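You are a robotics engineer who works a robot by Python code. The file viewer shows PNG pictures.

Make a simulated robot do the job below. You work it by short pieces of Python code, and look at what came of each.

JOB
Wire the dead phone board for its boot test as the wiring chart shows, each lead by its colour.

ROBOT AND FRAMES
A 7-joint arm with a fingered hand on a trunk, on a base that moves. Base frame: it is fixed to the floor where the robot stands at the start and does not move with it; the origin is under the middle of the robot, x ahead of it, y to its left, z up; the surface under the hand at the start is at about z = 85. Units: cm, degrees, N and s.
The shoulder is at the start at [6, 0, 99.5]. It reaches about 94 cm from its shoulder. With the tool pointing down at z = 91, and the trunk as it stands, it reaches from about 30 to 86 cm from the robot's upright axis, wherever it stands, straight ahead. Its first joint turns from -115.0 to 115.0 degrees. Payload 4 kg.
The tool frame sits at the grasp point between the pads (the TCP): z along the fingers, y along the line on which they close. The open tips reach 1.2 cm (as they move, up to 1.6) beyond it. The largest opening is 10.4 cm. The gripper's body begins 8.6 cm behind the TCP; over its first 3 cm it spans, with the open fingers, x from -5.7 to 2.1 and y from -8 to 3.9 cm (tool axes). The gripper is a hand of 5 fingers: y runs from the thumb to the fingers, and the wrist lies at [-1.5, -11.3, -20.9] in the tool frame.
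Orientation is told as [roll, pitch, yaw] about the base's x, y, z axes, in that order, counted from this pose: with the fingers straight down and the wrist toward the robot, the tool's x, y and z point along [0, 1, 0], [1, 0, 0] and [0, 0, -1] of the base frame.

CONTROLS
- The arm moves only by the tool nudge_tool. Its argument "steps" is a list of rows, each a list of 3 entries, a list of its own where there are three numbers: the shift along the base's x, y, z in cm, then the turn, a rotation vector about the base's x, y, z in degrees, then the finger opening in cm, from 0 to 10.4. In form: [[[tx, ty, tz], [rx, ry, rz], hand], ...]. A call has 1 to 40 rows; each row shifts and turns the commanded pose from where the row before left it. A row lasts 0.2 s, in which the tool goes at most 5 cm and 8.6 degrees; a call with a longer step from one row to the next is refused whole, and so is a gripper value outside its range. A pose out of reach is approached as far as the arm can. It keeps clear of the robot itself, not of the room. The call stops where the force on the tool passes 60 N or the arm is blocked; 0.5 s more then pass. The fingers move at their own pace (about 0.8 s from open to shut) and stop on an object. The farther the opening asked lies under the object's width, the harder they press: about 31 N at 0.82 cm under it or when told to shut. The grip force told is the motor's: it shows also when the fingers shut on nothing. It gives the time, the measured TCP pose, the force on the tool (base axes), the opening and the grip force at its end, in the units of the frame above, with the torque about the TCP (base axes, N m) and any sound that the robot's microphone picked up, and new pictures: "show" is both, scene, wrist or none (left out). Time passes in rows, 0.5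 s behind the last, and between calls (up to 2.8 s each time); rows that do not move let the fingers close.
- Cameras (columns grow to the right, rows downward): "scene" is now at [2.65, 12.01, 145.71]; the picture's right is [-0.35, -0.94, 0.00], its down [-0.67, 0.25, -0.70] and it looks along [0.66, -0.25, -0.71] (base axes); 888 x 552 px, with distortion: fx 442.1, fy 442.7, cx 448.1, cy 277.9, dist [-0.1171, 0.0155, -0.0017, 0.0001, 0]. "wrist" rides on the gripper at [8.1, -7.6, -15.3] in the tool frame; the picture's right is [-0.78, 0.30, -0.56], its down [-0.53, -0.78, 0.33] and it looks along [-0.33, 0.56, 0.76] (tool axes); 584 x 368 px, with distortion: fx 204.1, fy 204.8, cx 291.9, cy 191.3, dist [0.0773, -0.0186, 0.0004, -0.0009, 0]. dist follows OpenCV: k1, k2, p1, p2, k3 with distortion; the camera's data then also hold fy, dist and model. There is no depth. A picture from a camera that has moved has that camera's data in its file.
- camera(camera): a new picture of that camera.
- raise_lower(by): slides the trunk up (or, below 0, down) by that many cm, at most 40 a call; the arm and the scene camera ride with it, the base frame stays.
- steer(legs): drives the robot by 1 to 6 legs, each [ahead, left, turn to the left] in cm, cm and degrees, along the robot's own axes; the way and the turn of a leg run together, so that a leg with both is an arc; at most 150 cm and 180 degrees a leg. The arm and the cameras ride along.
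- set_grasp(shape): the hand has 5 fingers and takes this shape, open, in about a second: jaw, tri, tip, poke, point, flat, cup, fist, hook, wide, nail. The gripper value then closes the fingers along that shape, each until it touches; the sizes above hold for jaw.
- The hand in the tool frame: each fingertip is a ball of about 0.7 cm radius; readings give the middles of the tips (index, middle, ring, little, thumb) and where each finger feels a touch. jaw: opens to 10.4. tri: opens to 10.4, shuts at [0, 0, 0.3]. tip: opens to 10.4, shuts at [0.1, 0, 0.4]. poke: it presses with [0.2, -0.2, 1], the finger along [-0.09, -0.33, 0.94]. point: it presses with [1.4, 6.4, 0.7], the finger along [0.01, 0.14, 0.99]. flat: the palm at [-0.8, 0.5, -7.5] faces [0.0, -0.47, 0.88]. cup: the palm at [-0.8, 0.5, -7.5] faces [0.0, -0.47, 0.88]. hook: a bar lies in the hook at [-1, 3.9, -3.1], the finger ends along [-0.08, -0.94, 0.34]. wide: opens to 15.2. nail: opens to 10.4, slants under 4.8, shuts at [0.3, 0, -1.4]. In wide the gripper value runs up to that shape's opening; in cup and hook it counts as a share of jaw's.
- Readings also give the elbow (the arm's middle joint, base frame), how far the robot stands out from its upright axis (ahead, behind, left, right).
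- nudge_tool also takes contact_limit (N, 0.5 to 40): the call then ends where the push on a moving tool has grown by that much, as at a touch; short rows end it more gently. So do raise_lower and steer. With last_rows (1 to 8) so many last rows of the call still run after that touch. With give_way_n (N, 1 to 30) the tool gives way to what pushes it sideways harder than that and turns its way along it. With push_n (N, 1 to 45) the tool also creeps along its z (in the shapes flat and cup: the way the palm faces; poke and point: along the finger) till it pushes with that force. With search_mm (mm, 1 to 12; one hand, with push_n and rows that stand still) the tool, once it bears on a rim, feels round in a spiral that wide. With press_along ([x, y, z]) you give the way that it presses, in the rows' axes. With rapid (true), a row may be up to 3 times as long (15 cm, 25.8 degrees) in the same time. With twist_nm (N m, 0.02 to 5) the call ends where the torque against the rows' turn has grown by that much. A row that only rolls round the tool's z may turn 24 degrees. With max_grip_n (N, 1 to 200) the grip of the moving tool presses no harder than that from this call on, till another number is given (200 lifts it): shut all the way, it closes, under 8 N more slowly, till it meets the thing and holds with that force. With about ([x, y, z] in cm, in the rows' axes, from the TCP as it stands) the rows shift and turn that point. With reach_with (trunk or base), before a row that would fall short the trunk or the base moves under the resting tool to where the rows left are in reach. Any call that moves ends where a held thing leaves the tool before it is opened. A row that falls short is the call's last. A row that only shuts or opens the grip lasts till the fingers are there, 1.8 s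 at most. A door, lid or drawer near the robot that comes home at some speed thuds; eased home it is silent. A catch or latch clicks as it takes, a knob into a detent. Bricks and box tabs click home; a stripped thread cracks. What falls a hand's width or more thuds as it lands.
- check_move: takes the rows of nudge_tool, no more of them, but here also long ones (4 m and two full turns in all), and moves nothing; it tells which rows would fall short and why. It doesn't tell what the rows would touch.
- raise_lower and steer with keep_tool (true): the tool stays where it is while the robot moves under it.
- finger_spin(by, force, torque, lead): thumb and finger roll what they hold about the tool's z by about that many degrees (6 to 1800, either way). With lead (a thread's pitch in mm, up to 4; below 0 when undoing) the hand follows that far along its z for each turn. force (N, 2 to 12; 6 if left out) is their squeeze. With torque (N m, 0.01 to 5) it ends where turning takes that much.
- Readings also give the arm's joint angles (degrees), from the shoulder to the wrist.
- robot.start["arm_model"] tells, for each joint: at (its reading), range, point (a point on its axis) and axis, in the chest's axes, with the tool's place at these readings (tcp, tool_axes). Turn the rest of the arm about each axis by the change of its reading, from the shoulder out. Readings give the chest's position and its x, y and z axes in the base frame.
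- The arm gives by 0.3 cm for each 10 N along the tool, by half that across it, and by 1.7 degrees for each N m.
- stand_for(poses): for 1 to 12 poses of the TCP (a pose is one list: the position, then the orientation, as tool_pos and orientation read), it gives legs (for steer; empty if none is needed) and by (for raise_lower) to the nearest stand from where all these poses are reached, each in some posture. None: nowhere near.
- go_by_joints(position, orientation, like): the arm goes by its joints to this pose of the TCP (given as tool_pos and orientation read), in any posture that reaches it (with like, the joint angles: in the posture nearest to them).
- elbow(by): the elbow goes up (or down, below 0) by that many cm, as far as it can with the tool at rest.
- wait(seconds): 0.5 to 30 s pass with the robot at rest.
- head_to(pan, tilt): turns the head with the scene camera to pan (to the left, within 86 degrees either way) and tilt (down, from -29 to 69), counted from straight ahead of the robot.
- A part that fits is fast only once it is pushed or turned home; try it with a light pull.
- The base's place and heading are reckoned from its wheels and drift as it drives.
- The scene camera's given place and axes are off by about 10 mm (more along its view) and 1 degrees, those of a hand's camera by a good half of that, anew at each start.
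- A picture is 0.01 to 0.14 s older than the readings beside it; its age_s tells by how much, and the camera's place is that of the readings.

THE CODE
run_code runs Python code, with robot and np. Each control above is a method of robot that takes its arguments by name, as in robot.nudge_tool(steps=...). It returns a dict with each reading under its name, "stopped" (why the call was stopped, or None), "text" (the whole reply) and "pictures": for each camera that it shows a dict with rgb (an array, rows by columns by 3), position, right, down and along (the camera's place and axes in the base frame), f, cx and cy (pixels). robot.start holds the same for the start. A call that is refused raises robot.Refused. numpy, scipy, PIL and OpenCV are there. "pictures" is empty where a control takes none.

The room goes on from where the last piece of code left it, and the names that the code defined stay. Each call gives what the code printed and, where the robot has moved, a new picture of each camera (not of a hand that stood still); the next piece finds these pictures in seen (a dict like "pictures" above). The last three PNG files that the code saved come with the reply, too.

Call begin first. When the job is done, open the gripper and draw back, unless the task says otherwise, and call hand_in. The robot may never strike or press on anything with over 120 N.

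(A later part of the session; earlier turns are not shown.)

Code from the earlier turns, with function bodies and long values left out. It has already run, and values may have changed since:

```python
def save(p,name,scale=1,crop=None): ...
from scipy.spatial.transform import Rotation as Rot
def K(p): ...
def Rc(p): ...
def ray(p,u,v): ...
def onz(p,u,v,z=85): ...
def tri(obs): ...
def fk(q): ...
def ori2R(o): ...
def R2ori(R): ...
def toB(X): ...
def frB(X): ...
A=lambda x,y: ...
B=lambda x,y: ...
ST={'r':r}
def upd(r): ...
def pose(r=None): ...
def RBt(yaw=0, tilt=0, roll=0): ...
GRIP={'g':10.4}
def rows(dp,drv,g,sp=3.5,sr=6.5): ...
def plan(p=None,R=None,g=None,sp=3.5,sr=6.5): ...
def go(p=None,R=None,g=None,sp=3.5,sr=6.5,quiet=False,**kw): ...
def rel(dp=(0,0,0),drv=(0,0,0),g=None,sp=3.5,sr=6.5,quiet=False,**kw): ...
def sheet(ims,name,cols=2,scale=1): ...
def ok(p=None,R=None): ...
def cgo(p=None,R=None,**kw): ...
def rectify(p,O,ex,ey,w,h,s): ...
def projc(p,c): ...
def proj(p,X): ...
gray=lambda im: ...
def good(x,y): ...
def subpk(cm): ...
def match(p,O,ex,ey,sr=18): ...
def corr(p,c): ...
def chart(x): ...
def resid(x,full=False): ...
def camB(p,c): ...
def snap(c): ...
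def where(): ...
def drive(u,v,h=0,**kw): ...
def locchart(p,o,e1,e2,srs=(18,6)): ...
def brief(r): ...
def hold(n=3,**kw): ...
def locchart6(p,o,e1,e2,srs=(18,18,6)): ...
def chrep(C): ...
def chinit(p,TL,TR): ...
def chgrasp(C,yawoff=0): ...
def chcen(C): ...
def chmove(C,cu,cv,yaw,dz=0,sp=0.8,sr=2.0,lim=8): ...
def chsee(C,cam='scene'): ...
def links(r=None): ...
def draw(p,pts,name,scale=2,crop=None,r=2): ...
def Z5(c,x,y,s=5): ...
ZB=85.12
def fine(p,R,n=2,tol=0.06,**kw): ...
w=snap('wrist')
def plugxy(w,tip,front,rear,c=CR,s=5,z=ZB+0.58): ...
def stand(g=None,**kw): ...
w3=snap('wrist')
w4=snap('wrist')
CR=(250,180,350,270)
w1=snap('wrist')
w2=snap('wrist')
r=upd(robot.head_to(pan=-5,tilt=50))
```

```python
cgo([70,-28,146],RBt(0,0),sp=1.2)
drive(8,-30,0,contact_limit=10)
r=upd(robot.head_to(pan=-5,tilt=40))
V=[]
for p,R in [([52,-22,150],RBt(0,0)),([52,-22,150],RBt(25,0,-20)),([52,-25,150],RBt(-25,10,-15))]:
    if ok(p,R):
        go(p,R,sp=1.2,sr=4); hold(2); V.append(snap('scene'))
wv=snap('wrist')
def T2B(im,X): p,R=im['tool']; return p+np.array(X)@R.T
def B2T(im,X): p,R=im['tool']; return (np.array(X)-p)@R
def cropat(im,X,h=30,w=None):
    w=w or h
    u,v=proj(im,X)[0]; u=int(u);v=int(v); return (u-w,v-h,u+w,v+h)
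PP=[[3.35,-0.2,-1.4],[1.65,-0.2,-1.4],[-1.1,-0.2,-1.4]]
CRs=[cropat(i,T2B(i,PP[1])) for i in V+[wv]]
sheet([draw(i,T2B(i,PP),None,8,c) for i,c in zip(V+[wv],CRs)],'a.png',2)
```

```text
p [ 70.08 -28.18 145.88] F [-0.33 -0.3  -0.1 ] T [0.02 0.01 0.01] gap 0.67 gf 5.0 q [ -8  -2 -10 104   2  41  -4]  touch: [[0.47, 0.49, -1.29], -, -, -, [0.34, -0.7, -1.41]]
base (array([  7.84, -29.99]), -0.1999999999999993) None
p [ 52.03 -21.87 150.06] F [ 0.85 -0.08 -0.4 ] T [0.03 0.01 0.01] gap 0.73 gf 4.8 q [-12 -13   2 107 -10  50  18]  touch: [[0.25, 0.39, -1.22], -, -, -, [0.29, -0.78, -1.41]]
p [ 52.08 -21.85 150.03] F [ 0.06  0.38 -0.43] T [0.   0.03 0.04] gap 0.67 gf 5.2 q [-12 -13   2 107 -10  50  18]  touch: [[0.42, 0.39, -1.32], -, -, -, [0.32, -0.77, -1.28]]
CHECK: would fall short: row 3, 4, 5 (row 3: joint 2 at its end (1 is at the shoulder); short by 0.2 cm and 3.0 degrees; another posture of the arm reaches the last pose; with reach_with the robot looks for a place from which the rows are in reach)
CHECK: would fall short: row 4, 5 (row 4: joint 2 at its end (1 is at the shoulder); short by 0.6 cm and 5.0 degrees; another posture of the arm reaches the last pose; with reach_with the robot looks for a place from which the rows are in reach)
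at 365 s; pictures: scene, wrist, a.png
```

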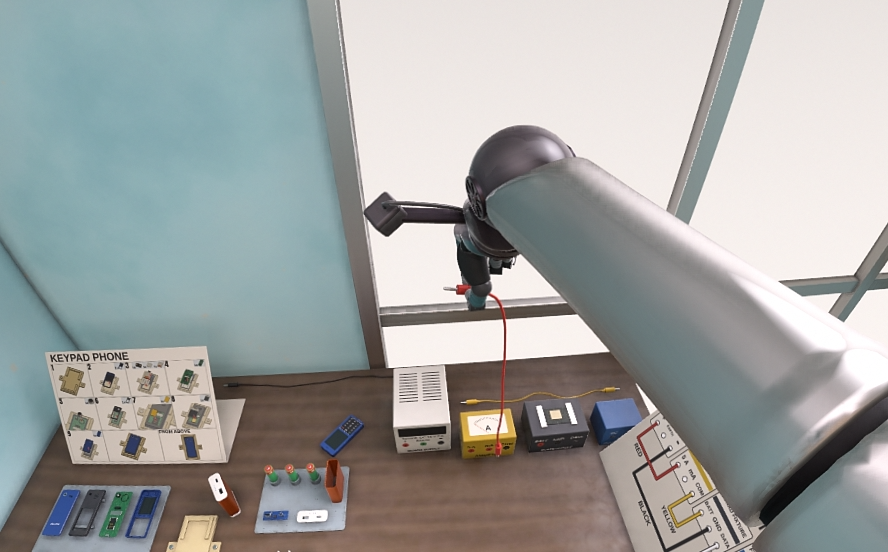

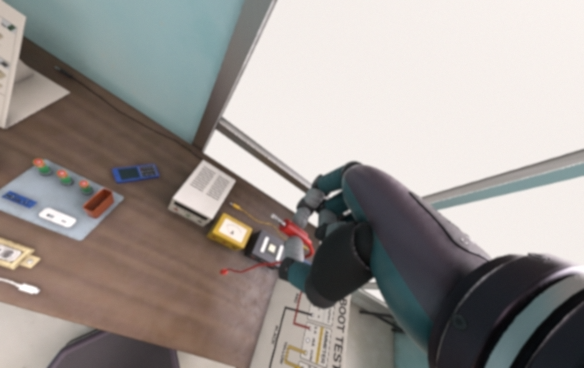

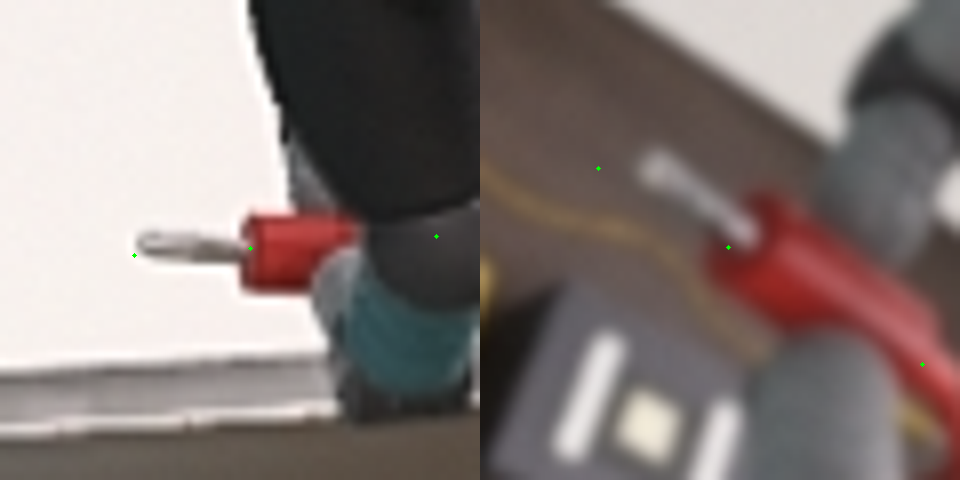

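```python
def loc8(c,x,y,s=8): return Z5(c,x,y,s)
def camT(im):
    q=dict(im);p,R=im['tool'];q['position']=(im['position']-p)@R
    for k in('right','down','along'): q[k]=im[k]@R
    return q
print(tri([(camT(V[0]),*loc8(CRs[0],140,241)),(camT(wv),*loc8(CRs[1],170,165))]),tri([(camT(V[0]),*loc8(CRs[0],248,253)),(camT(wv),*loc8(CRs[1],272,243))]))
print('hang',tri([(V[0],499,457),(wv,220,272)]))
cgo([60,-16,150],RBt(-85,0),sp=1,sr=3)
r=upd(robot.raise_lower(by=-14,contact_limit=10)); brief(r)
r=upd(robot.head_to(pan=0,tilt=52))
```

```text
(array([ 3.13, -0.15, -1.77]), [1.4, 2.0]) (array([ 1.55, -0.12, -1.39]), [1.4, 1.9])
hang (array([ 53.48, -28.71, 107.25]), [0.0, 0.0])
p [ 60.13 -16.16 150.01] F [ 0.32 -0.02  0.  ] T [ 0.03 -0.04 -0.01] gap 0.67 gf 4.9 q [-21  26  15  65 -40 107 113]  touch: [[0.25, 0.39, -1.3], -, -, -, [0.37, -0.64, -1.45]]
p [ 60.14 -16.23 135.8 ] F [-0.63  0.04 -0.3 ] T [ 0.01 -0.02  0.  ] gap 0.68 gf 4.9 q [-20  26  16  65 -40 107 114]  touch: [[0.2, 0.45, -1.21], -, -, -, [0.23, -0.94, -1.39]]
at 383 s; pictures: scene, wrist
```

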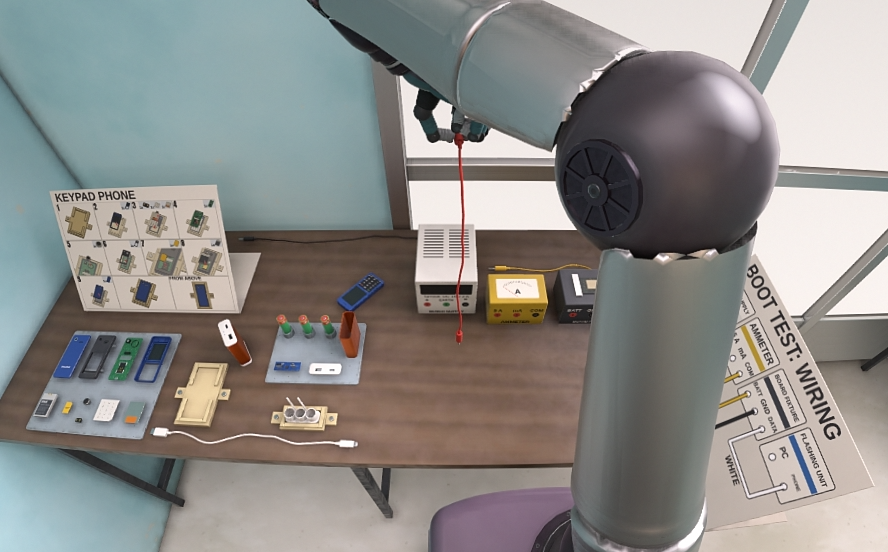

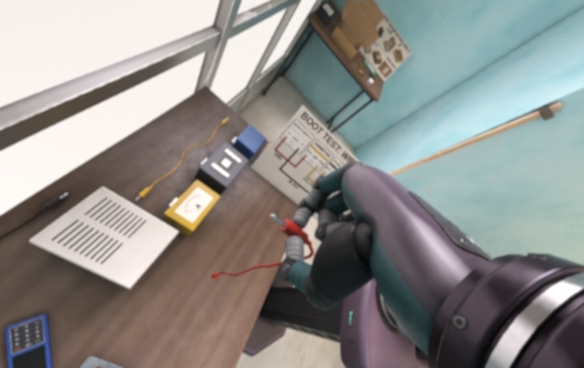

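```python
cgo([65,-13,135.8],RBt(-90,0),sp=0.8,sr=3)
r=upd(robot.raise_lower(by=-7,contact_limit=10)); brief(r)
cgo([58,-13,125],RBt(-90,0),sp=0.8)
cgo([49,-14,115],RBt(-90,0),sp=0.8)
sa=snap('scene'); save(sa,'a.png',2,(330,250,600,480))
```

```text
p [ 64.9  -13.04 135.82] F [ 0.01  0.73 -0.5 ] T [-0.03 -0.01  0.  ] gap 0.68 gf 5.0 q [-24  39  13  45 -42 115 114]  touch: [[0.19, 0.42, -1.18], -, -, -, [0.27, -0.8, -1.42]]
p [ 64.81 -12.86 129.  ] F [-0.17 -1.29  0.3 ] T [ 0.02  0.01 -0.02] gap 0.68 gf 5.3 q [-25  39  12  45 -42 115 113]  touch: [[0.24, 0.39, -1.2], -, -, -, [0.32, -0.76, -1.48]]
p [ 58.05 -13.16 125.03] F [ 0.29  0.08 -0.3 ] T [ 0.03 -0.02  0.01] gap 0.67 gf 5.2 q [-25  27  13  69 -36 107 125]  touch: [[0.23, 0.38, -1.14], -, -, -, [0.17, -0.82, -1.29]]
p [ 48.97 -14.13 114.87] F [-0.76  0.52 -0.3 ] T [0.01 0.   0.  ] gap 0.67 gf 4.8 q [-28  19  14  97 -31  91 140]  touch: [[0.37, 0.39, -1.32], -, -, -, [0.37, -0.8, -1.43]]
at 398 s; pictures: scene, wrist, a.png
```

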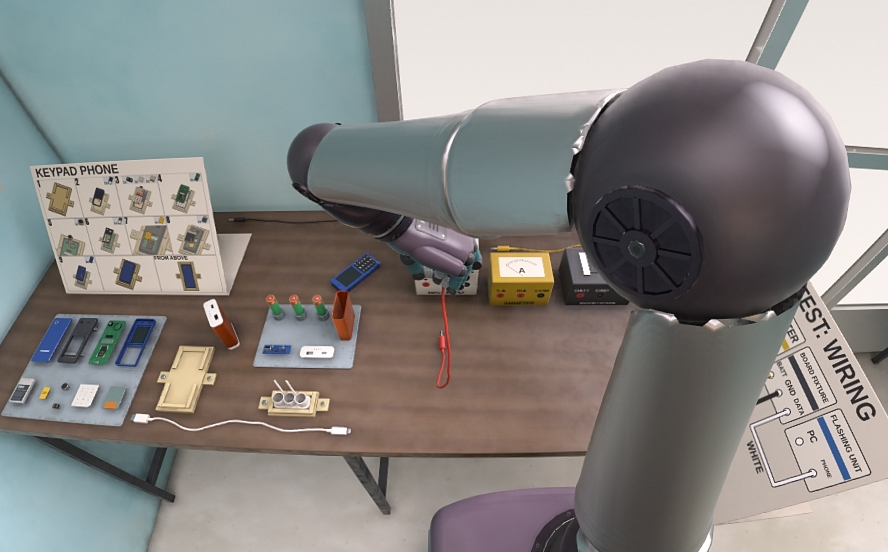

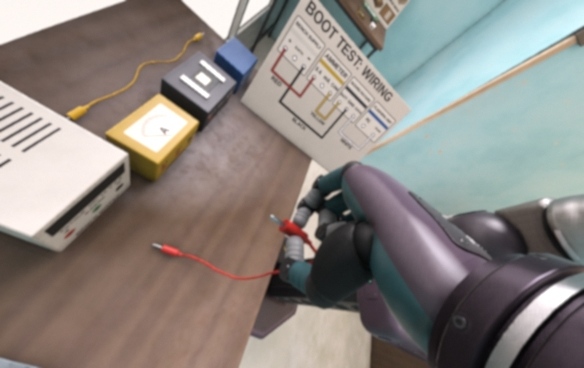

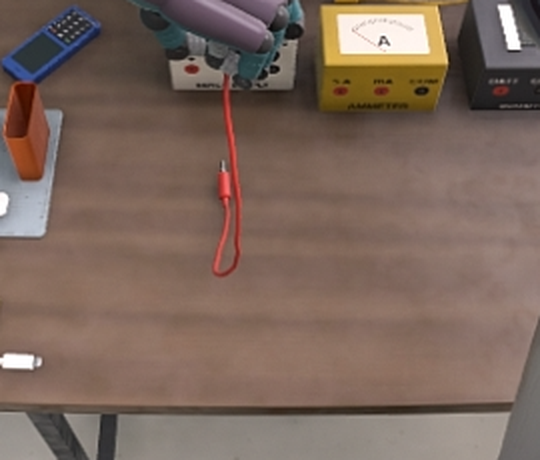

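```python
cgo([50,-26,101],RBt(-90,10),sp=1,sr=3)
FV=[]
for p,R in [([56,-30,92],RBt(-90,30)),([56,-32,92],RBt(-45,25,-20)),([55,-34,92],RBt(-5,10,-30)),([55,-28,92],RBt(-5,10,-30))]:
    if ok(p,R):
        go(p,R,sp=1,sr=4); hold(1); FV.append(snap('wrist'))
FS=snap('scene')
sheet(FV,'a.png',2)
```

```text
p [ 49.88 -25.96 100.99] F [-0.29 -0.08  0.4 ] T [0.   0.   0.02] gap 0.67 gf 5.1 q [-21  24   7 121 -49  58 156]  touch: [[0.33, 0.45, -1.31], -, -, -, [0.32, -0.76, -1.45]]
p [ 56.24 -29.93  92.11] F [ 0.48  0.54 -0.7 ] T [-0.02  0.01  0.01] gap 0.67 gf 5.0 q [-63  58 -48 123 -41  11 174]  touch: [[0.36, 0.43, -1.3], -, -, -, [0.25, -0.85, -1.41]]
p [ 56.24 -29.95  92.06] F [ 0.39  0.1  -0.02] T [-0.    0.01  0.  ] gap 0.67 gf 5.0 q [-63  58 -48 123 -41  11 174]  touch: [[0.34, 0.37, -1.28], -, -, -, [0.37, -0.81, -1.38]]
p [ 55.94 -32.17  92.07] F [-0.21 -0.78 -0.7 ] T [-0.01 -0.    0.  ] gap 0.67 gf 4.8 q [-75  97 -59 136   2 -43 125]  touch: [[0.29, 0.39, -1.37], -, -, -, [0.32, -0.83, -1.43]]
p [ 55.94 -32.18  92.06] F [-0.1  -0.12  0.36] T [ 0.02 -0.03  0.02] gap 0.67 gf 4.8 q [-75  97 -59 136   2 -43 125]  touch: [[0.34, 0.3, -1.25], -, -, -, [0.21, -0.83, -1.38]]
p [ 55.16 -33.9   92.01] F [ 0.97  0.26 -0.1 ] T [-0.02 -0.01 -0.01] gap 0.67 gf 5.0 q [-53 105 -58 136  12 -90  88]  touch: [[0.26, 0.37, -1.29], -, -, -, [0.24, -0.78, -1.31]]
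p [ 55.18 -33.9   92.01] F [ 0.13  0.26 -0.13] T [-0.01  0.02  0.03] gap 0.67 gf 5.4 q [-53 105 -58 136  12 -90  89]  touch: [[0.37, 0.45, -1.34], -, -, -, [0.3, -0.84, -1.34]]
p [ 54.78 -28.13  91.87] F [ 0.03 -0.1   0.1 ] T [ 0.01 -0.02  0.02] gap 0.67 gf 4.6 q [-66  97 -55 138  12 -78  86]  touch: [[0.36, 0.51, -1.27], -, -, -, [0.28, -0.63, -1.31]]
p [ 54.79 -28.15  91.87] F [-0.02 -0.16 -0.28] T [ 0.01 -0.02  0.01] gap 0.66 gf 5.4 q [-66  97 -55 138  12 -78  86]  touch: [[0.44, 0.42, -1.26], -, -, -, [0.35, -0.71, -1.26]]
at 416 s; pictures: scene, wrist, a.png
```

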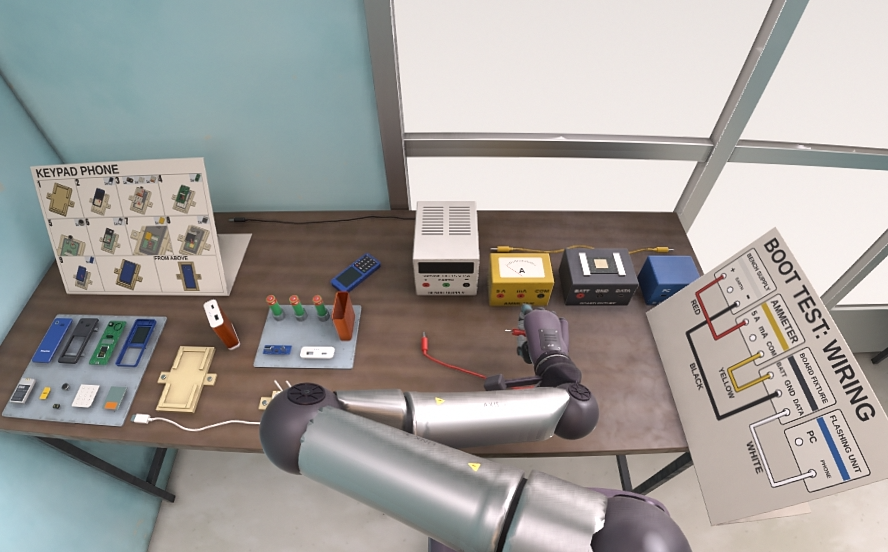

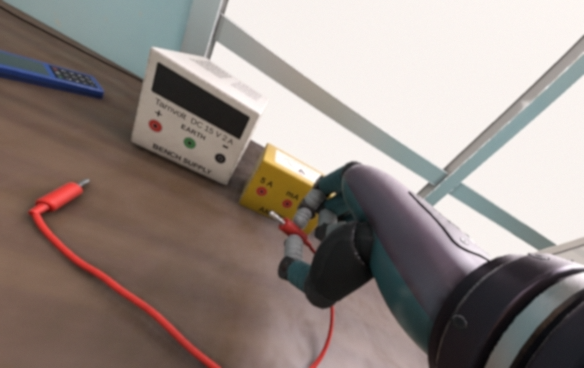

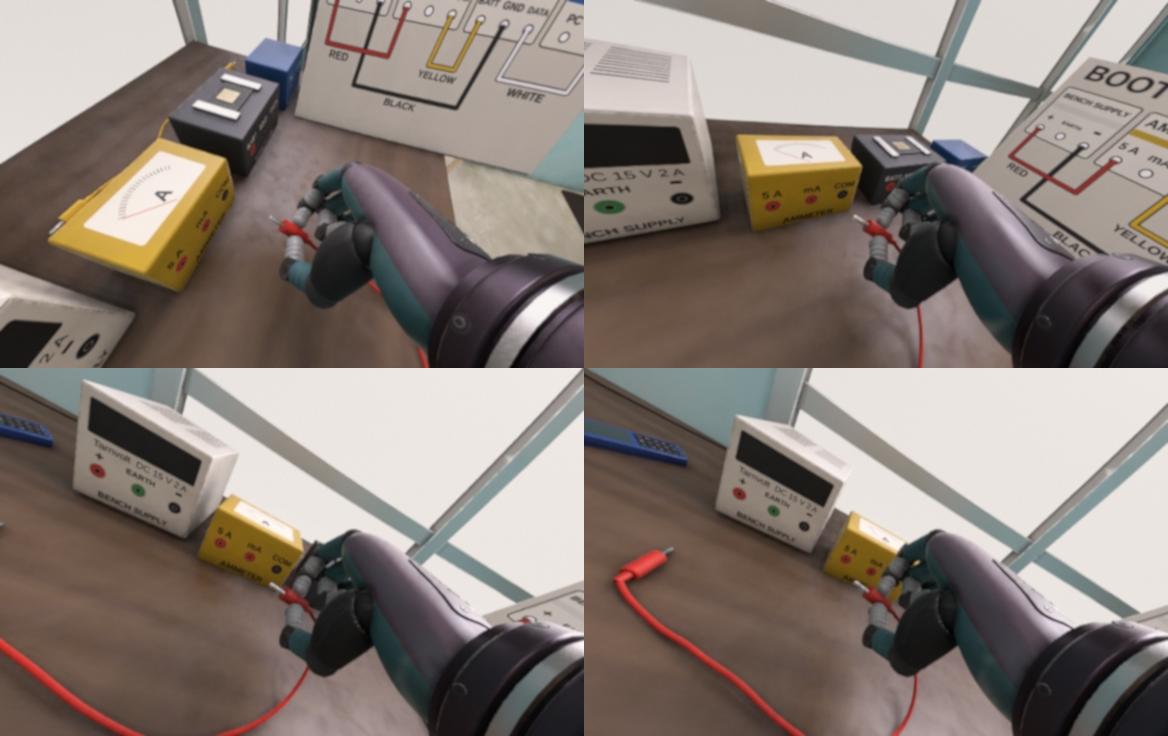

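```python
print(links())
g={'+':[(FV[2],97,102),(FV[3],155,125),(FS,426,285)],'E':[(FV[1],26,207),(FV[2],138,122),(FV[3],189,142),(FS,447,285)],'-':[(FV[0],87,346),(FV[1],98,198),(FV[2],174,140),(FV[3],220,158),(FS,468,285)],
'5A':[(FV[0],181,264),(FV[1],189,206),(FV[2],220,175),(FV[3],262,191),(FS,500,296)],'mA':[(FV[0],205,226),(FV[1],227,200),(FV[2],250,189),(FV[3],287,203),(FS,521,296)],'COM':[(FV[0],225,195),(FV[1],258,194),(FV[2],277,201),(FS,541,296)],
'BATT':[(FV[0],254,152),(FS,580,296)]}
def ringc(im,X,rad=1.25,s=20):
    # centroid of the ring on the plane u=const
    for it in range(3):
        O_=np.array(X)+np.array([0,rad,rad]); a,m,uv=rectify(im,O_,np.array([0,-1.,0]),np.array([0,0,-1.]),2*rad,2*rad,s)
        a=a.astype(float); n=a.shape[0]; yy,xx=np.mgrid[:n,:n]; xx=(xx+.5)/s-rad; yy=(yy+.5)/s-rad; rr=np.hypot(xx,yy)
        bg=np.median(a[(rr>1.0)&(rr<1.25)],0); d=np.linalg.norm(a-bg,axis=2); fg=np.median(d[(rr>.35)&(rr<.6)])
        wgt=np.clip((d/fg-0.3)/0.4,0,1)*(rr<1.12); wgt[rr<0.4]=1
        X=np.array(X)+np.array([0,-(wgt*xx).sum(),-(wgt*yy).sum()])/wgt.sum()
    return X,a.astype(np.uint8)
SK={};tiles=[]
for n,obs in g.items():
    X,e=tri(obs)
    for it in range(2):
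        o2=[]
        for im,u,v in obs:
            o_,d_=ray(im,u,v); Xi=o_+d_*(X[0]-o_[0])/d_[0]
            Xi,a=ringc(im,Xi); o2.append((im,*proj(im,Xi)[0]))
            if it==1: tiles.append(a)
        obs=o2; X,e=tri(obs)
    SK[n]=X; print(n,X,e, 'wrist only',tri(obs[:-1])[0] if len(obs)>2 else '')
sheet(tiles,'a.png',10,2)
```

```text
[[ 14.29 -29.99 108.4 ]
 [ 14.3  -29.97 118.4 ]
 [ 18.63 -20.5  117.09]
 [ 28.76   1.61 114.03]
 [ 30.61  -8.97 110.83]
 [ 34.54 -31.44 104.05]
 [ 40.98 -31.04 101.34]]
+ [ 68.32 -10.09  89.09] [1.3, 1.3, 0.2] wrist only [68.71 -9.91 88.91]
E [ 68.27 -14.3   89.15] [2.0, 1.5, 1.0, 0.3] wrist only [ 68.64 -14.17  88.95]
- [ 68.14 -18.52  89.2 ] [0.8, 1.4, 1.5, 0.9, 0.1] wrist only [ 68.17 -18.51  89.19]
5A [ 65.57 -25.49  88.7 ] [0.4, 0.9, 1.3, 1.0, 0.1] wrist only [ 65.59 -25.5   88.7 ]
mA [ 65.49 -29.71  88.73] [0.4, 0.8, 1.2, 1.0, 0.2] wrist only [ 65.52 -29.72  88.72]
COM [ 65.54 -33.96  88.58] [0.4, 0.9, 0.6, 0.2] wrist only [ 65.58 -33.99  88.55]
BATT [ 65.34 -42.21  88.81] [0.4, 0.3] wrist only
at 416 s; pictures: a.png
```

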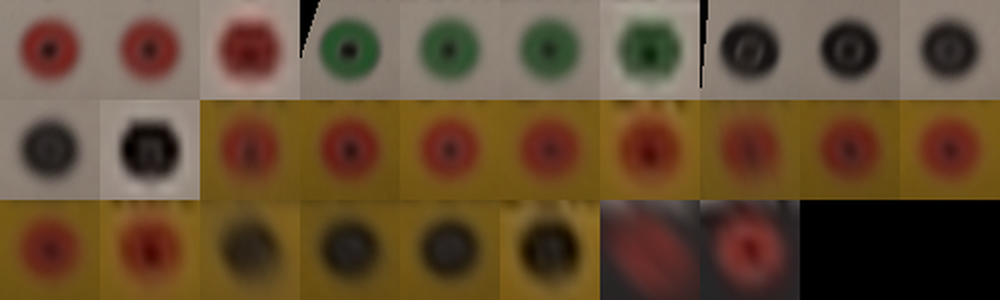

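```python
cgo([55,-28,96],RBt(-10,5,-10),sp=1,sr=4); print(links()[3])
r=upd(robot.elbow(by=25)); brief(r); print(links()[3])
cgo([53,-26,100],RBt(0,0,25),sp=1,sr=4); print(links()[3])
```

```text
p [ 54.94 -27.87  96.13] F [0.08 0.85 0.8 ] T [0.   0.   0.07] gap 0.62 gf 5.0 q [-68  76 -75 137 -37 -58 100]  touch: [[0.36, 0.39, -1.24], -, -, -, [0.3, -0.68, -1.36]]
[ 27.38   1.44 126.62]
p [ 54.94 -27.9   96.09] F [-0.36 -0.2  -0.2 ] T [-0.    0.01 -0.01] gap 0.66 gf 4.9 q [-23  32 -22 137  -3 -34  24]  touch: [[0.34, 0.4, -1.17], -, -, -, [0.27, -0.65, -1.3]] out of reach, approached as far as the arm can: row 1
[ 31.5  -22.51 147.91]
p [ 53.   -26.16  99.95] F [-0.04 -0.63  0.6 ] T [0.01 0.01 0.04] gap 0.66 gf 4.9 q [  8  25  14 115 -14  29  15]  touch: [[0.29, 0.44, -1.09], -, -, -, [0.27, -0.77, -1.33]]
[ 28.99 -32.04 150.05]
at 422 s; pictures: scene, wrist
```

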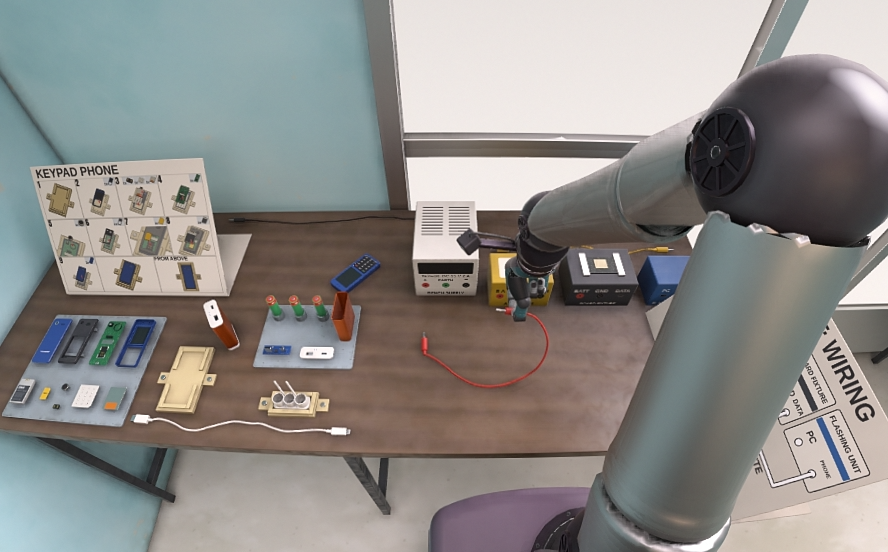

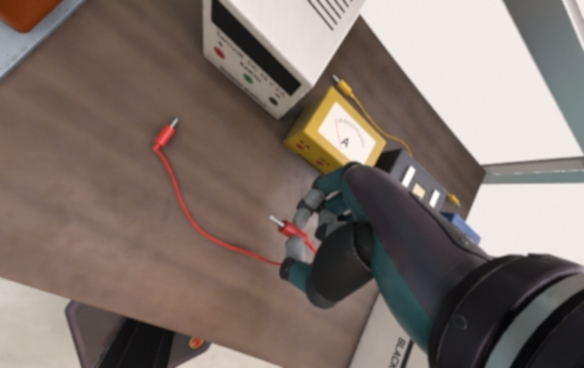

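```python
cgo([48,-22,110],RBt(0,0,42),sp=1,sr=4)
r=upd(robot.raise_lower(by=-12,keep_tool=True)); brief(r)
r=upd(robot.head_to(pan=-8,tilt=48))
hold(1)
sv=snap('scene'); wv=snap('wrist')
CRs=[cropat(i,T2B(i,PP[1]),24) for i in (sv,wv)]
sheet([draw(i,T2B(i,PP),None,12,c) for i,c in zip((sv,wv),CRs)],'a.png',2)
print(camT(sv)['position'])
```

```text
p [ 47.93 -21.87 109.98] F [0.41 0.01 0.2 ] T [-0.03 -0.02 -0.05] gap 0.66 gf 5.0 q [  8  18  21 105  -6  63  15]  touch: [[0.27, 0.41, -1.1], -, -, -, [0.36, -0.75, -1.38]]
p [ 48.12 -21.98 110.13] F [ 0.37 -0.21  0.2 ] T [-0.02 -0.01 -0.02] gap 0.58 gf 5.1 q [10 10 22 93 -3 82 13]  touch: [[0.31, 0.44, -1.16], -, -, -, [0.25, -0.8, -1.31]]
p [ 48.15 -22.03 110.07] F [-0.13  0.47  0.33] T [ 0.   -0.01  0.01] gap 0.58 gf 4.7 q [10 10 22 93 -3 82 13]  touch: [[0.27, 0.42, -1.04], -, -, -, [0.3, -0.81, -1.33]]
[  5.82 -54.34  -6.44]
at 430 s; pictures: scene, wrist, a.png
```

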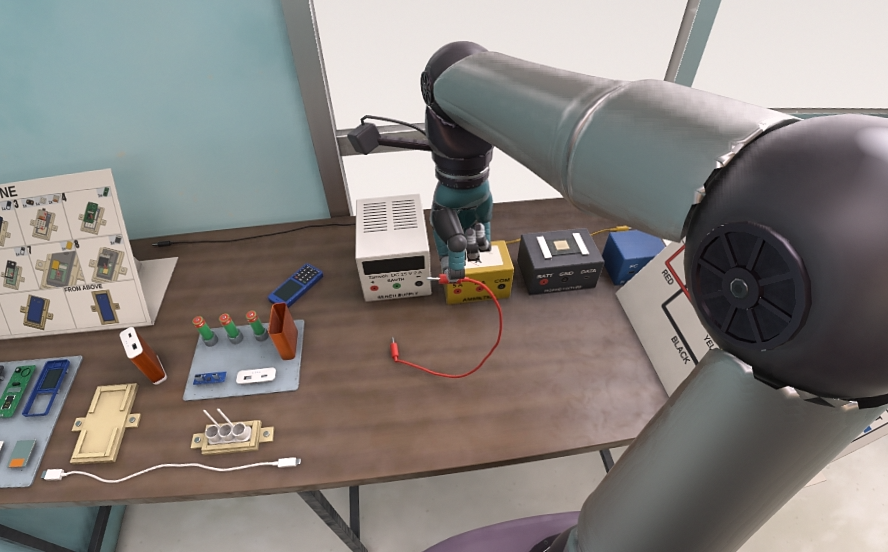

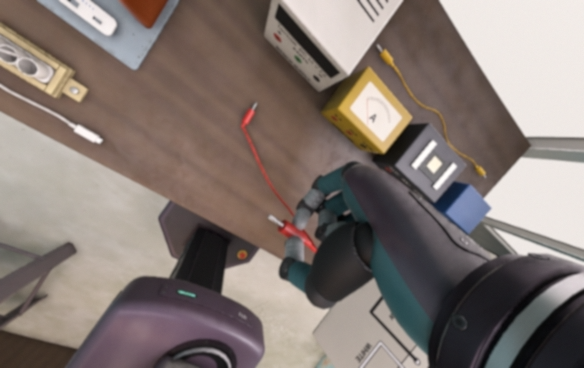

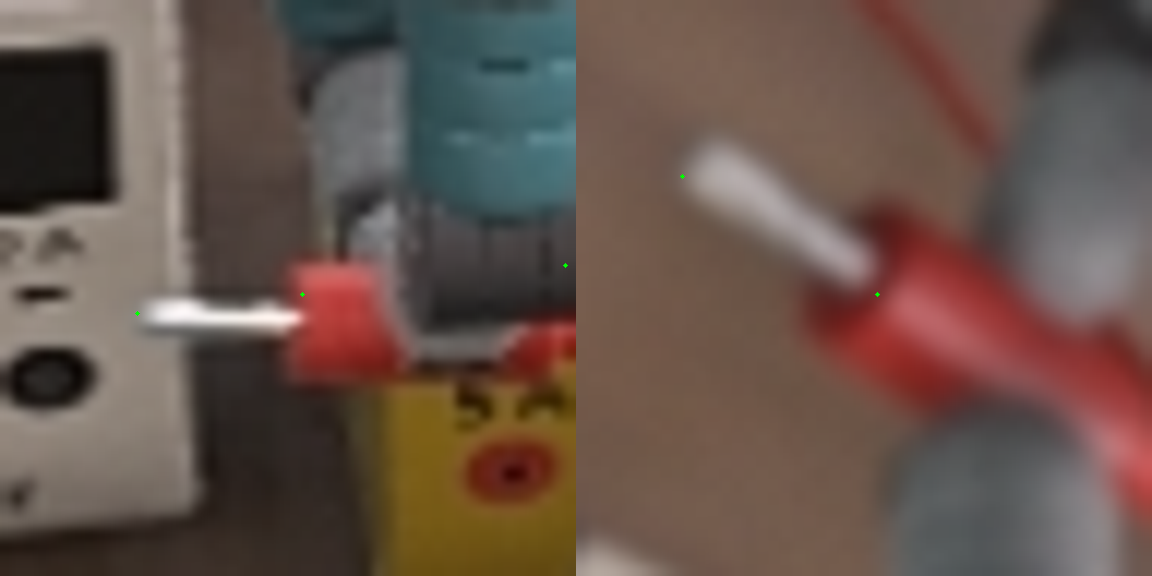

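```python
tip,e1_=tri([(camT(sv),*loc8(CRs[0],140,318,12)),(camT(wv),*loc8(CRs[1],121,160,12))])
fr,e2_=tri([(camT(sv),*loc8(CRs[0],293,321,12)),(camT(wv),*loc8(CRs[1],286,275,12))])
print(tip,e1_,fr,e2_); axd=(tip-fr)/np.linalg.norm(tip-fr); print(axd,np.linalg.norm(tip-fr))
print(ST['r']['fingertips'])
def ony(im,u,v,y):
    o,d=ray(camT(im),u,v); return o+d*(y-o[1])/d[1]
for y in(-0.2,-0.1,0): print(y,ony(wv,*loc8(CRs[1],121,160,12),y),ony(wv,*loc8(CRs[1],286,275,12),y),ony(sv,*loc8(CRs[0],140,318,12),y),ony(sv,*loc8(CRs[0],293,321,12),y))
```

```text
[ 3.3  -0.01 -1.34] [0.2, 0.3] [ 1.72 -0.01 -1.13] [0.3, 0.4]
[ 0.99 -0.   -0.13] 1.58916092066475
[[0.43, 0.8, -1.42], [-0.93, -0.22, -5.75], [-2.48, -0.49, -6.42], [-3.73, -0.58, -6.89], [0.24, -1.31, -1.5]]
-0.2 [ 3.41 -0.2  -1.72] [ 1.87 -0.2  -1.53] [ 3.33 -0.2  -1.35] [ 1.77 -0.2  -1.14]
-0.1 [ 3.34 -0.1  -1.52] [ 1.78 -0.1  -1.33] [ 3.32 -0.1  -1.34] [ 1.76 -0.1  -1.13]
0 [ 3.27  0.   -1.32] [ 1.68  0.   -1.13] [ 3.32  0.   -1.33] [ 1.75  0.   -1.12]
at 430 s; pictures: none, as the robot has not moved
```

```python
def Ru(a): return Rot.from_rotvec([np.radians(a),0,0]).as_matrix()
TIP=tip.copy()
def tipnow(): p,R=pose(); return p+R@TIP
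def tipgo(X,R,**kw): return cgo(np.array(X)-R@TIP,R,**kw)
Ri=Ru(20)@RBt(-90,-4)
S5=SK['5A']
cgo([53,-26,100],RBt(-40,0,15),sp=2,sr=6)
tipgo(S5+[-6,0,3],Ri,sp=2,sr=6); print(links()[3])
tipgo(S5+[-0.9,0,0],Ri,sp=1,contact_limit=3)
fine(S5+[-0.9,0,0]-Ri@TIP,Ri); print('tip err',tipnow()-S5)
w=snap('wrist'); s=snap('scene')
sheet([draw(i,[S5,tipnow()],None,8,cropat(i,S5,36)) for i in (w,s)],'a.png',2)
```

```text
p [ 52.85 -25.95  99.94] F [ 0.99 -0.98  0.  ] T [0.01 0.01 0.02] gap 0.58 gf 4.7 q [  4   7  16 115 -26  47  67]  touch: [[0.26, 0.44, -1.13], -, -, -, [0.27, -0.67, -1.36]]
p [ 56.27 -25.25  90.7 ] F [ 0.14  0.24 -0.9 ] T [0.02 0.01 0.02] gap 0.58 gf 5.1 q [ -3  28  10 103 -24  59 115]  touch: [[0.18, 0.33, -1.04], -, -, -, [0.32, -0.8, -1.35]]
[ 30.82 -29.17 137.11]
p [ 61.05 -25.1   87.61] F [-0.53 -0.35 -0.4 ] T [0.   0.   0.01] gap 0.58 gf 5.0 q [ -4  38   9  94 -25  59 114]  touch: [[0.27, 0.34, -0.97], -, -, -, [0.2, -0.68, -1.38]]
p [ 61.31 -25.19  87.65] F [ 0.14 -0.9   0.  ] T [-0.01 -0.02  0.02] gap 0.58 gf 5.3 q [ -4  38   9  93 -25  59 114]  touch: [[0.19, 0.4, -1.0], -, -, -, [0.3, -0.77, -1.29]]
tip err [-0.88 -0.07 -0.02]
at 442 s; pictures: scene, wrist, a.png
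```

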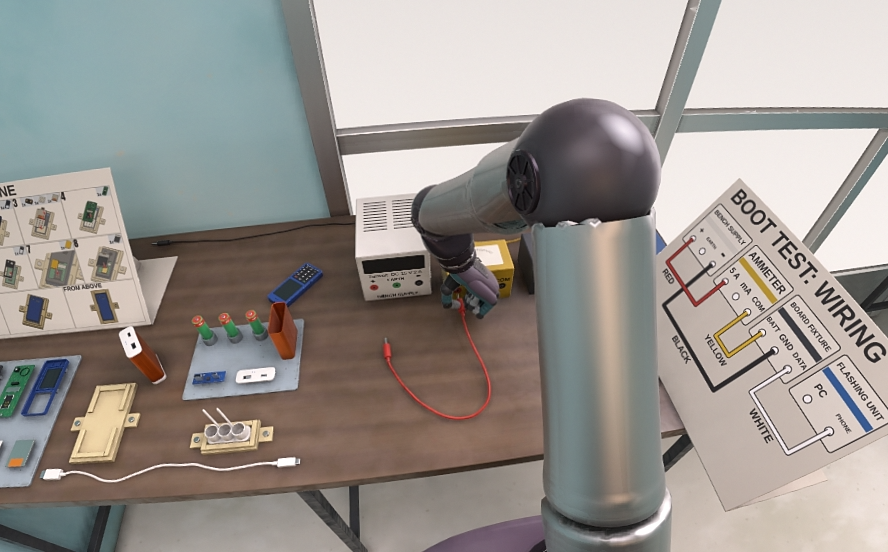

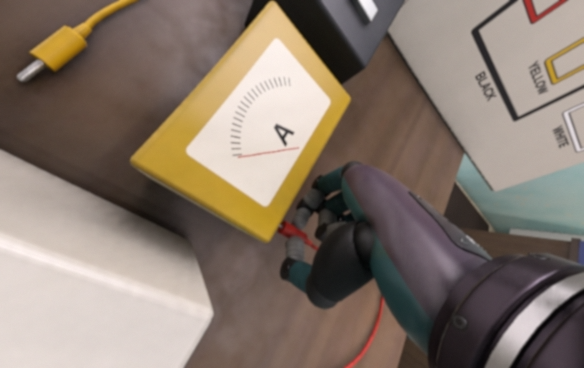

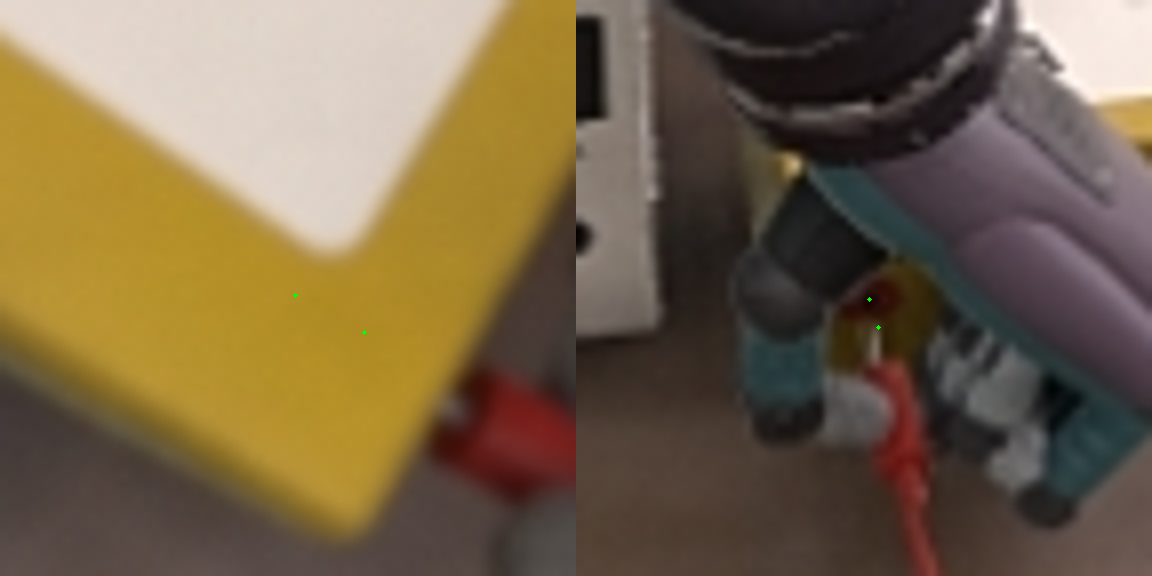

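```python
def look(X,h=30,sc=10,name='a.png'):
    w=snap('wrist'); s=snap('scene')
    sheet([draw(i,[X,tipnow()],None,sc,cropat(i,X,h)) for i in (w,s)],name,2); return w,s
r=rel([1.8,0,0],sp=0.1,contact_limit=2.5); print('tip',tipnow()-S5)
w,s=look(S5)
```

```text
p [ 62.43 -25.31  87.53] F [-0.9   0.28 -0.3 ] T [-0.02 -0.01 -0.04] gap 0.48 gf 5.3 q [ -4  39   8  91 -25  60 114] stopped in row 13: the force on the tool changed by as much as was asked; the commanded pose now lies on the row's line, as far along as the tool got touch: [[0.27, 0.38, -1.06], -, -, -, [0.21, -0.71, -1.18]] stopped in row 13: the force on the tool changed by as much as was asked; the commanded pose now lies on the row's line, as far along as the tool got
tip [ 0.24 -0.19 -0.14]
at 449 s; pictures: scene, wrist, a.png
```

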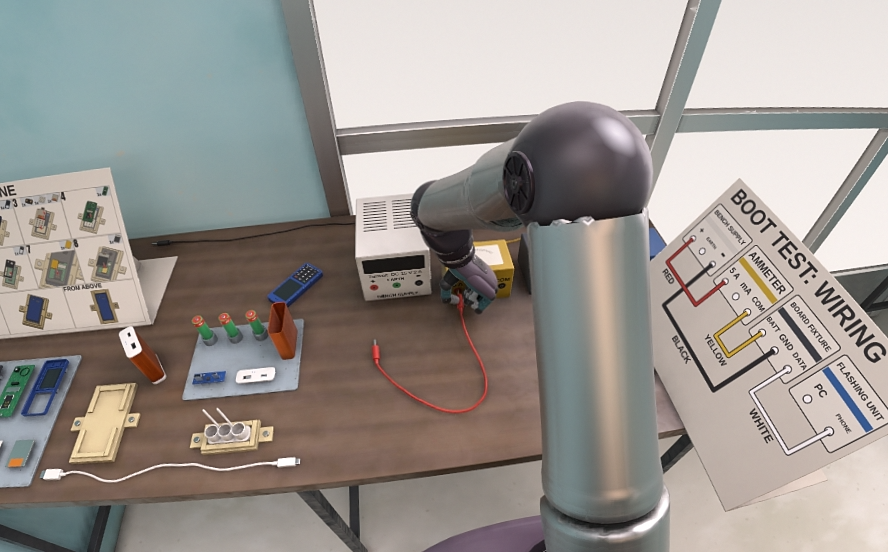

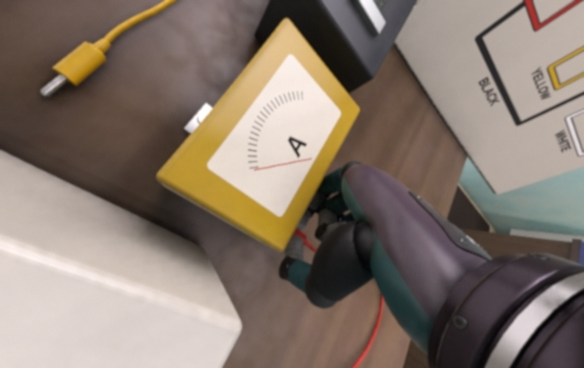

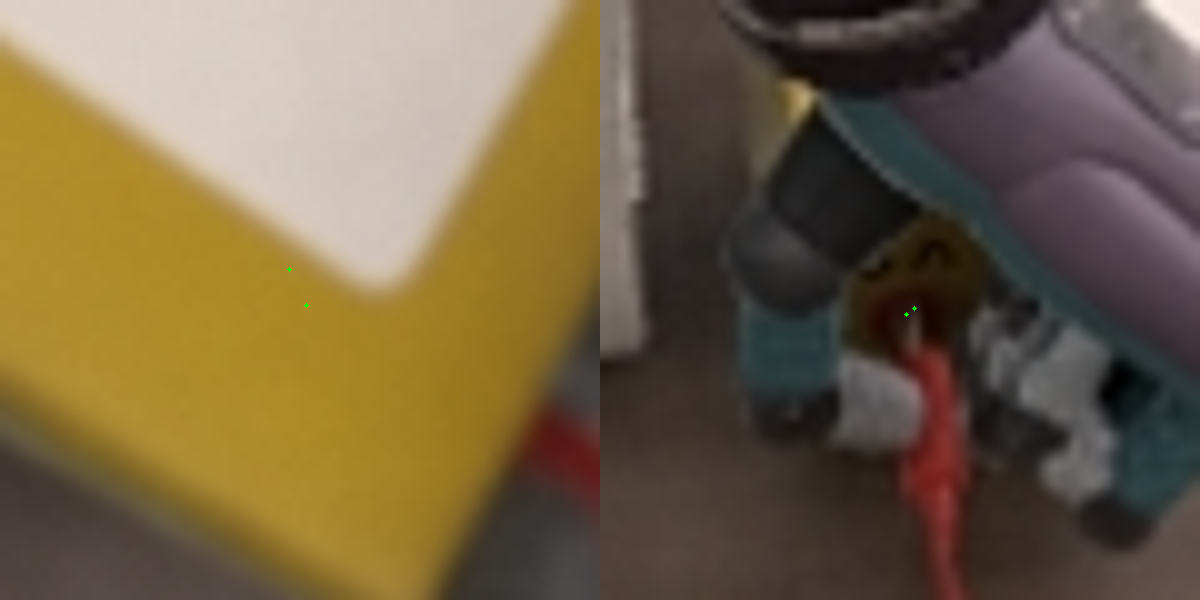

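```python
def brief(r):
    p,R=pose(r)
    extra=[l for l in r['text'].split('\n') if not any(l.startswith(k) for k in ['time_s','tool_pos','orientation','wrist_force','torque:','finger_gap','gripper_force','shape','fingertips','joint angles','elbow:','trunk travel','robot x','stands out','chest','head pan','joints allow','mean force','stopped'])]
    F=r.get('mean force',r['wrist_force'])
    print('t',r['time_s'],'p',p,'F',toB(F),'gap',r['finger_gap'],'gf',r['gripper_force'],'q',np.round(r['joint angles']).astype(int),(r['stopped'] or '').split(';')[0],*extra)
r=rel([-0.5,0.17,0.13],sp=0.3); print('tip',tipnow()-S5)
r=rel([1.4,0,0],sp=0.1,contact_limit=3.5); print('tip',tipnow()-S5)
w,s=look(S5)
```

```text
t 452.2 p [ 62.01 -25.1   87.71] F [ 0.45 -0.5  -0.2 ] gap 0.56 gf 5.0 q [ -4  38   8  92 -25  60 114]  touch: [[0.21, 0.34, -1.12], -, -, -, [0.27, -0.71, -1.19]]
tip [-0.18  0.02  0.04]
t 455.3 p [ 62.99 -25.24  87.78] F [ 0.43 -1.23  0.3 ] gap 0.59 gf 4.5 q [ -4  40   8  90 -25  60 113] stopped in row 13: the force on the tool changed by as much as was asked touch: [[0.14, 0.38, -0.98], -, -, -, [-0.03, -0.85, -0.84]]
tip [ 0.8  -0.12  0.11]
at 455 s; pictures: scene, wrist, a.png
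```

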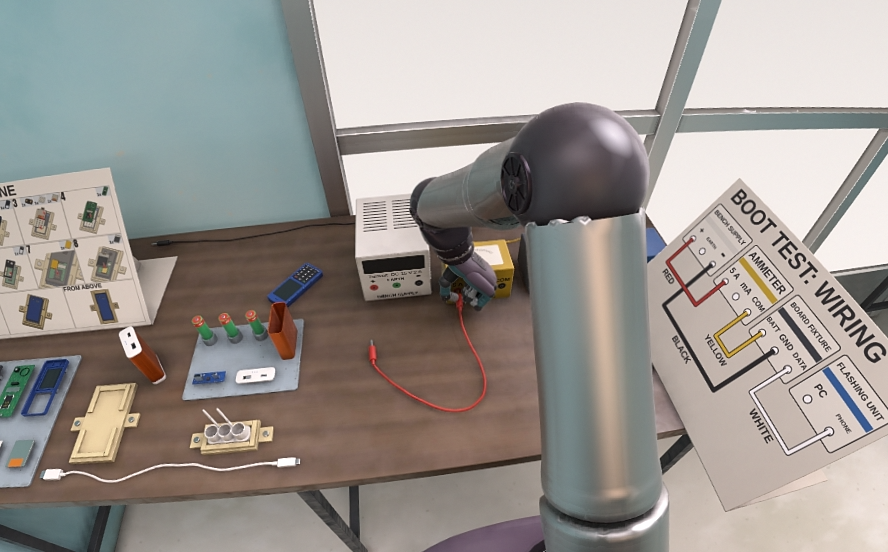

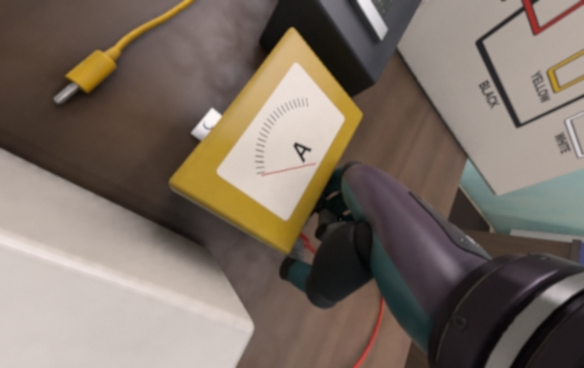

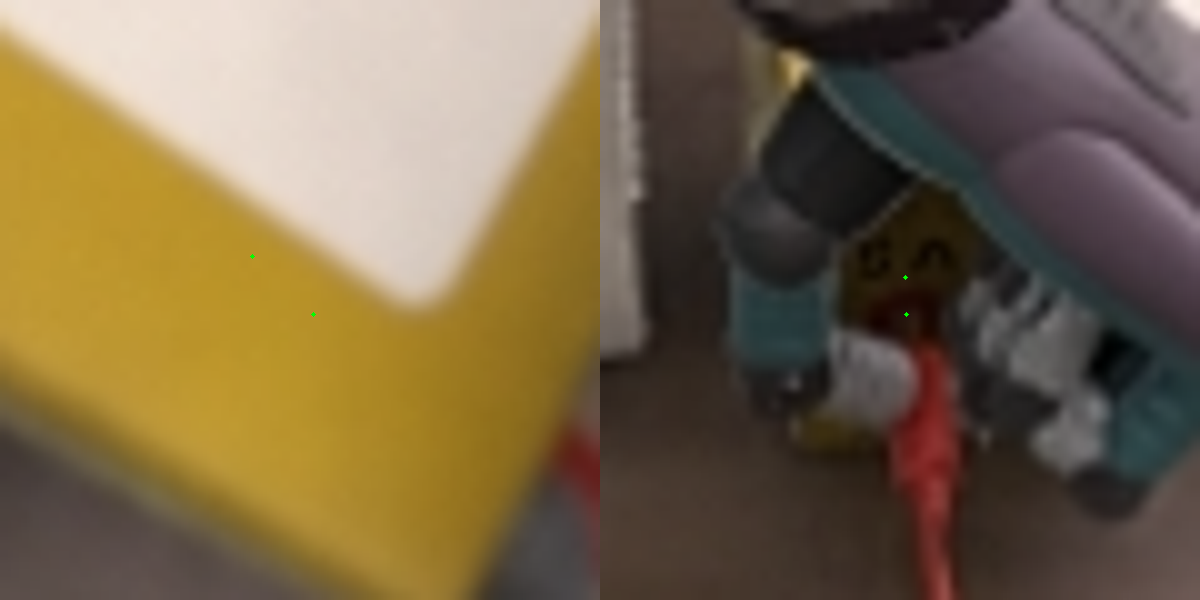

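```python
r=rel([0.1,0.1,-0.3],sp=0.1); print('tip',tipnow()-S5)
sA=snap('scene')
r=rel(g=2.2); hold(2)
sB=snap('scene'); wB=snap('wrist')
c=cropat(sA,S5,30)
sheet([draw(i,[S5],None,10,c) for i in (sA,sB)],'a.png',2)
```

```text
t 456.4 p [ 63.02 -25.13  87.48] F [-2.96 -1.31  2.8 ] gap 0.63 gf 4.9 q [ -4  40   8  90 -25  60 113]  touch: [[0.18, 0.49, -0.95], -, -, -, [-0.04, -0.72, -0.97]]
tip [ 0.83 -0.01 -0.19]
t 458.0 p [ 63.02 -25.08  87.51] F [-0.58 -0.53  0.6 ] gap 2.32 gf 0.0 q [ -4  40   8  89 -25  60 113] 
t 458.5 p [ 63.01 -25.1   87.51] F [-0.02  0.01  0.33] gap 2.22 gf 0.1 q [ -4  40   8  89 -25  60 113]
at 459 s; pictures: scene, wrist, a.png
```

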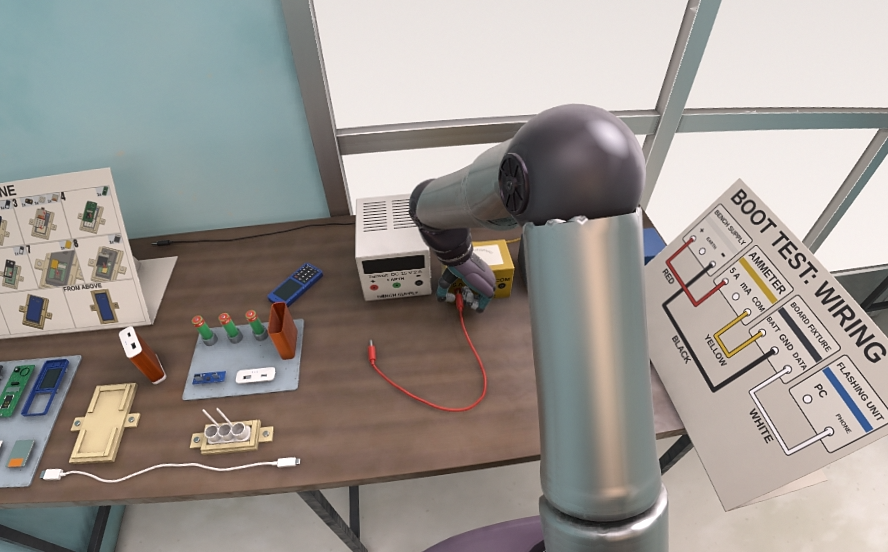

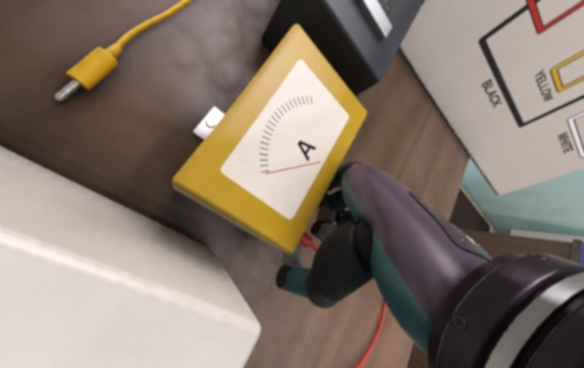

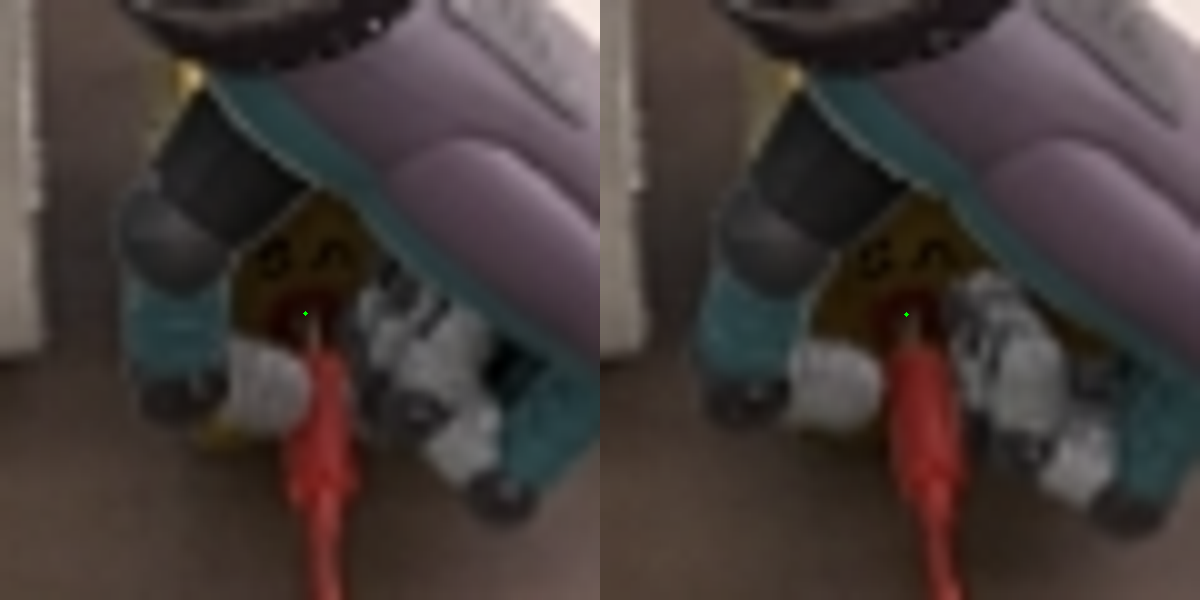

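```python
p,R=pose()
go(p-R[:,2]*3+[-1,0,0],sp=0.7,contact_limit=3)
cgo([57,-28,93],RBt(-80,20),sp=1.5,sr=4)
w=snap('wrist'); s=snap('scene')
cgo([56,-33,94],RBt(-55,15),sp=1.5,sr=4)
w2=snap('wrist'); s2_=snap('scene')
ims=[w,w2,s2_]; CRs=[cropat(i,S5+[-2,0,0],36) for i in ims]
sheet([draw(i,[S5+[-d,0,0] for d in range(5)],None,7,c) for i,c in zip(ims,CRs)],'a.png',3)
```

```text
t 460.4 p [ 62.26 -26.    90.18] F [ 0.14  0.24 -0.1 ] gap 2.22 gf 0.0 q [ -3  36   8  91 -24  62 111] 
t 462.5 p [ 56.89 -28.13  93.11] F [0.36 0.2  0.3 ] gap 2.22 gf 0.0 q [-24  20  -4 120 -60  46 152] 
t 465.1 p [ 56.19 -32.76  93.9 ] F [-0.45  0.5  -0.7 ] gap 2.22 gf 0.1 q [-13  12  -9 128 -71  24 128]
at 465 s; pictures: scene, wrist, a.png
```

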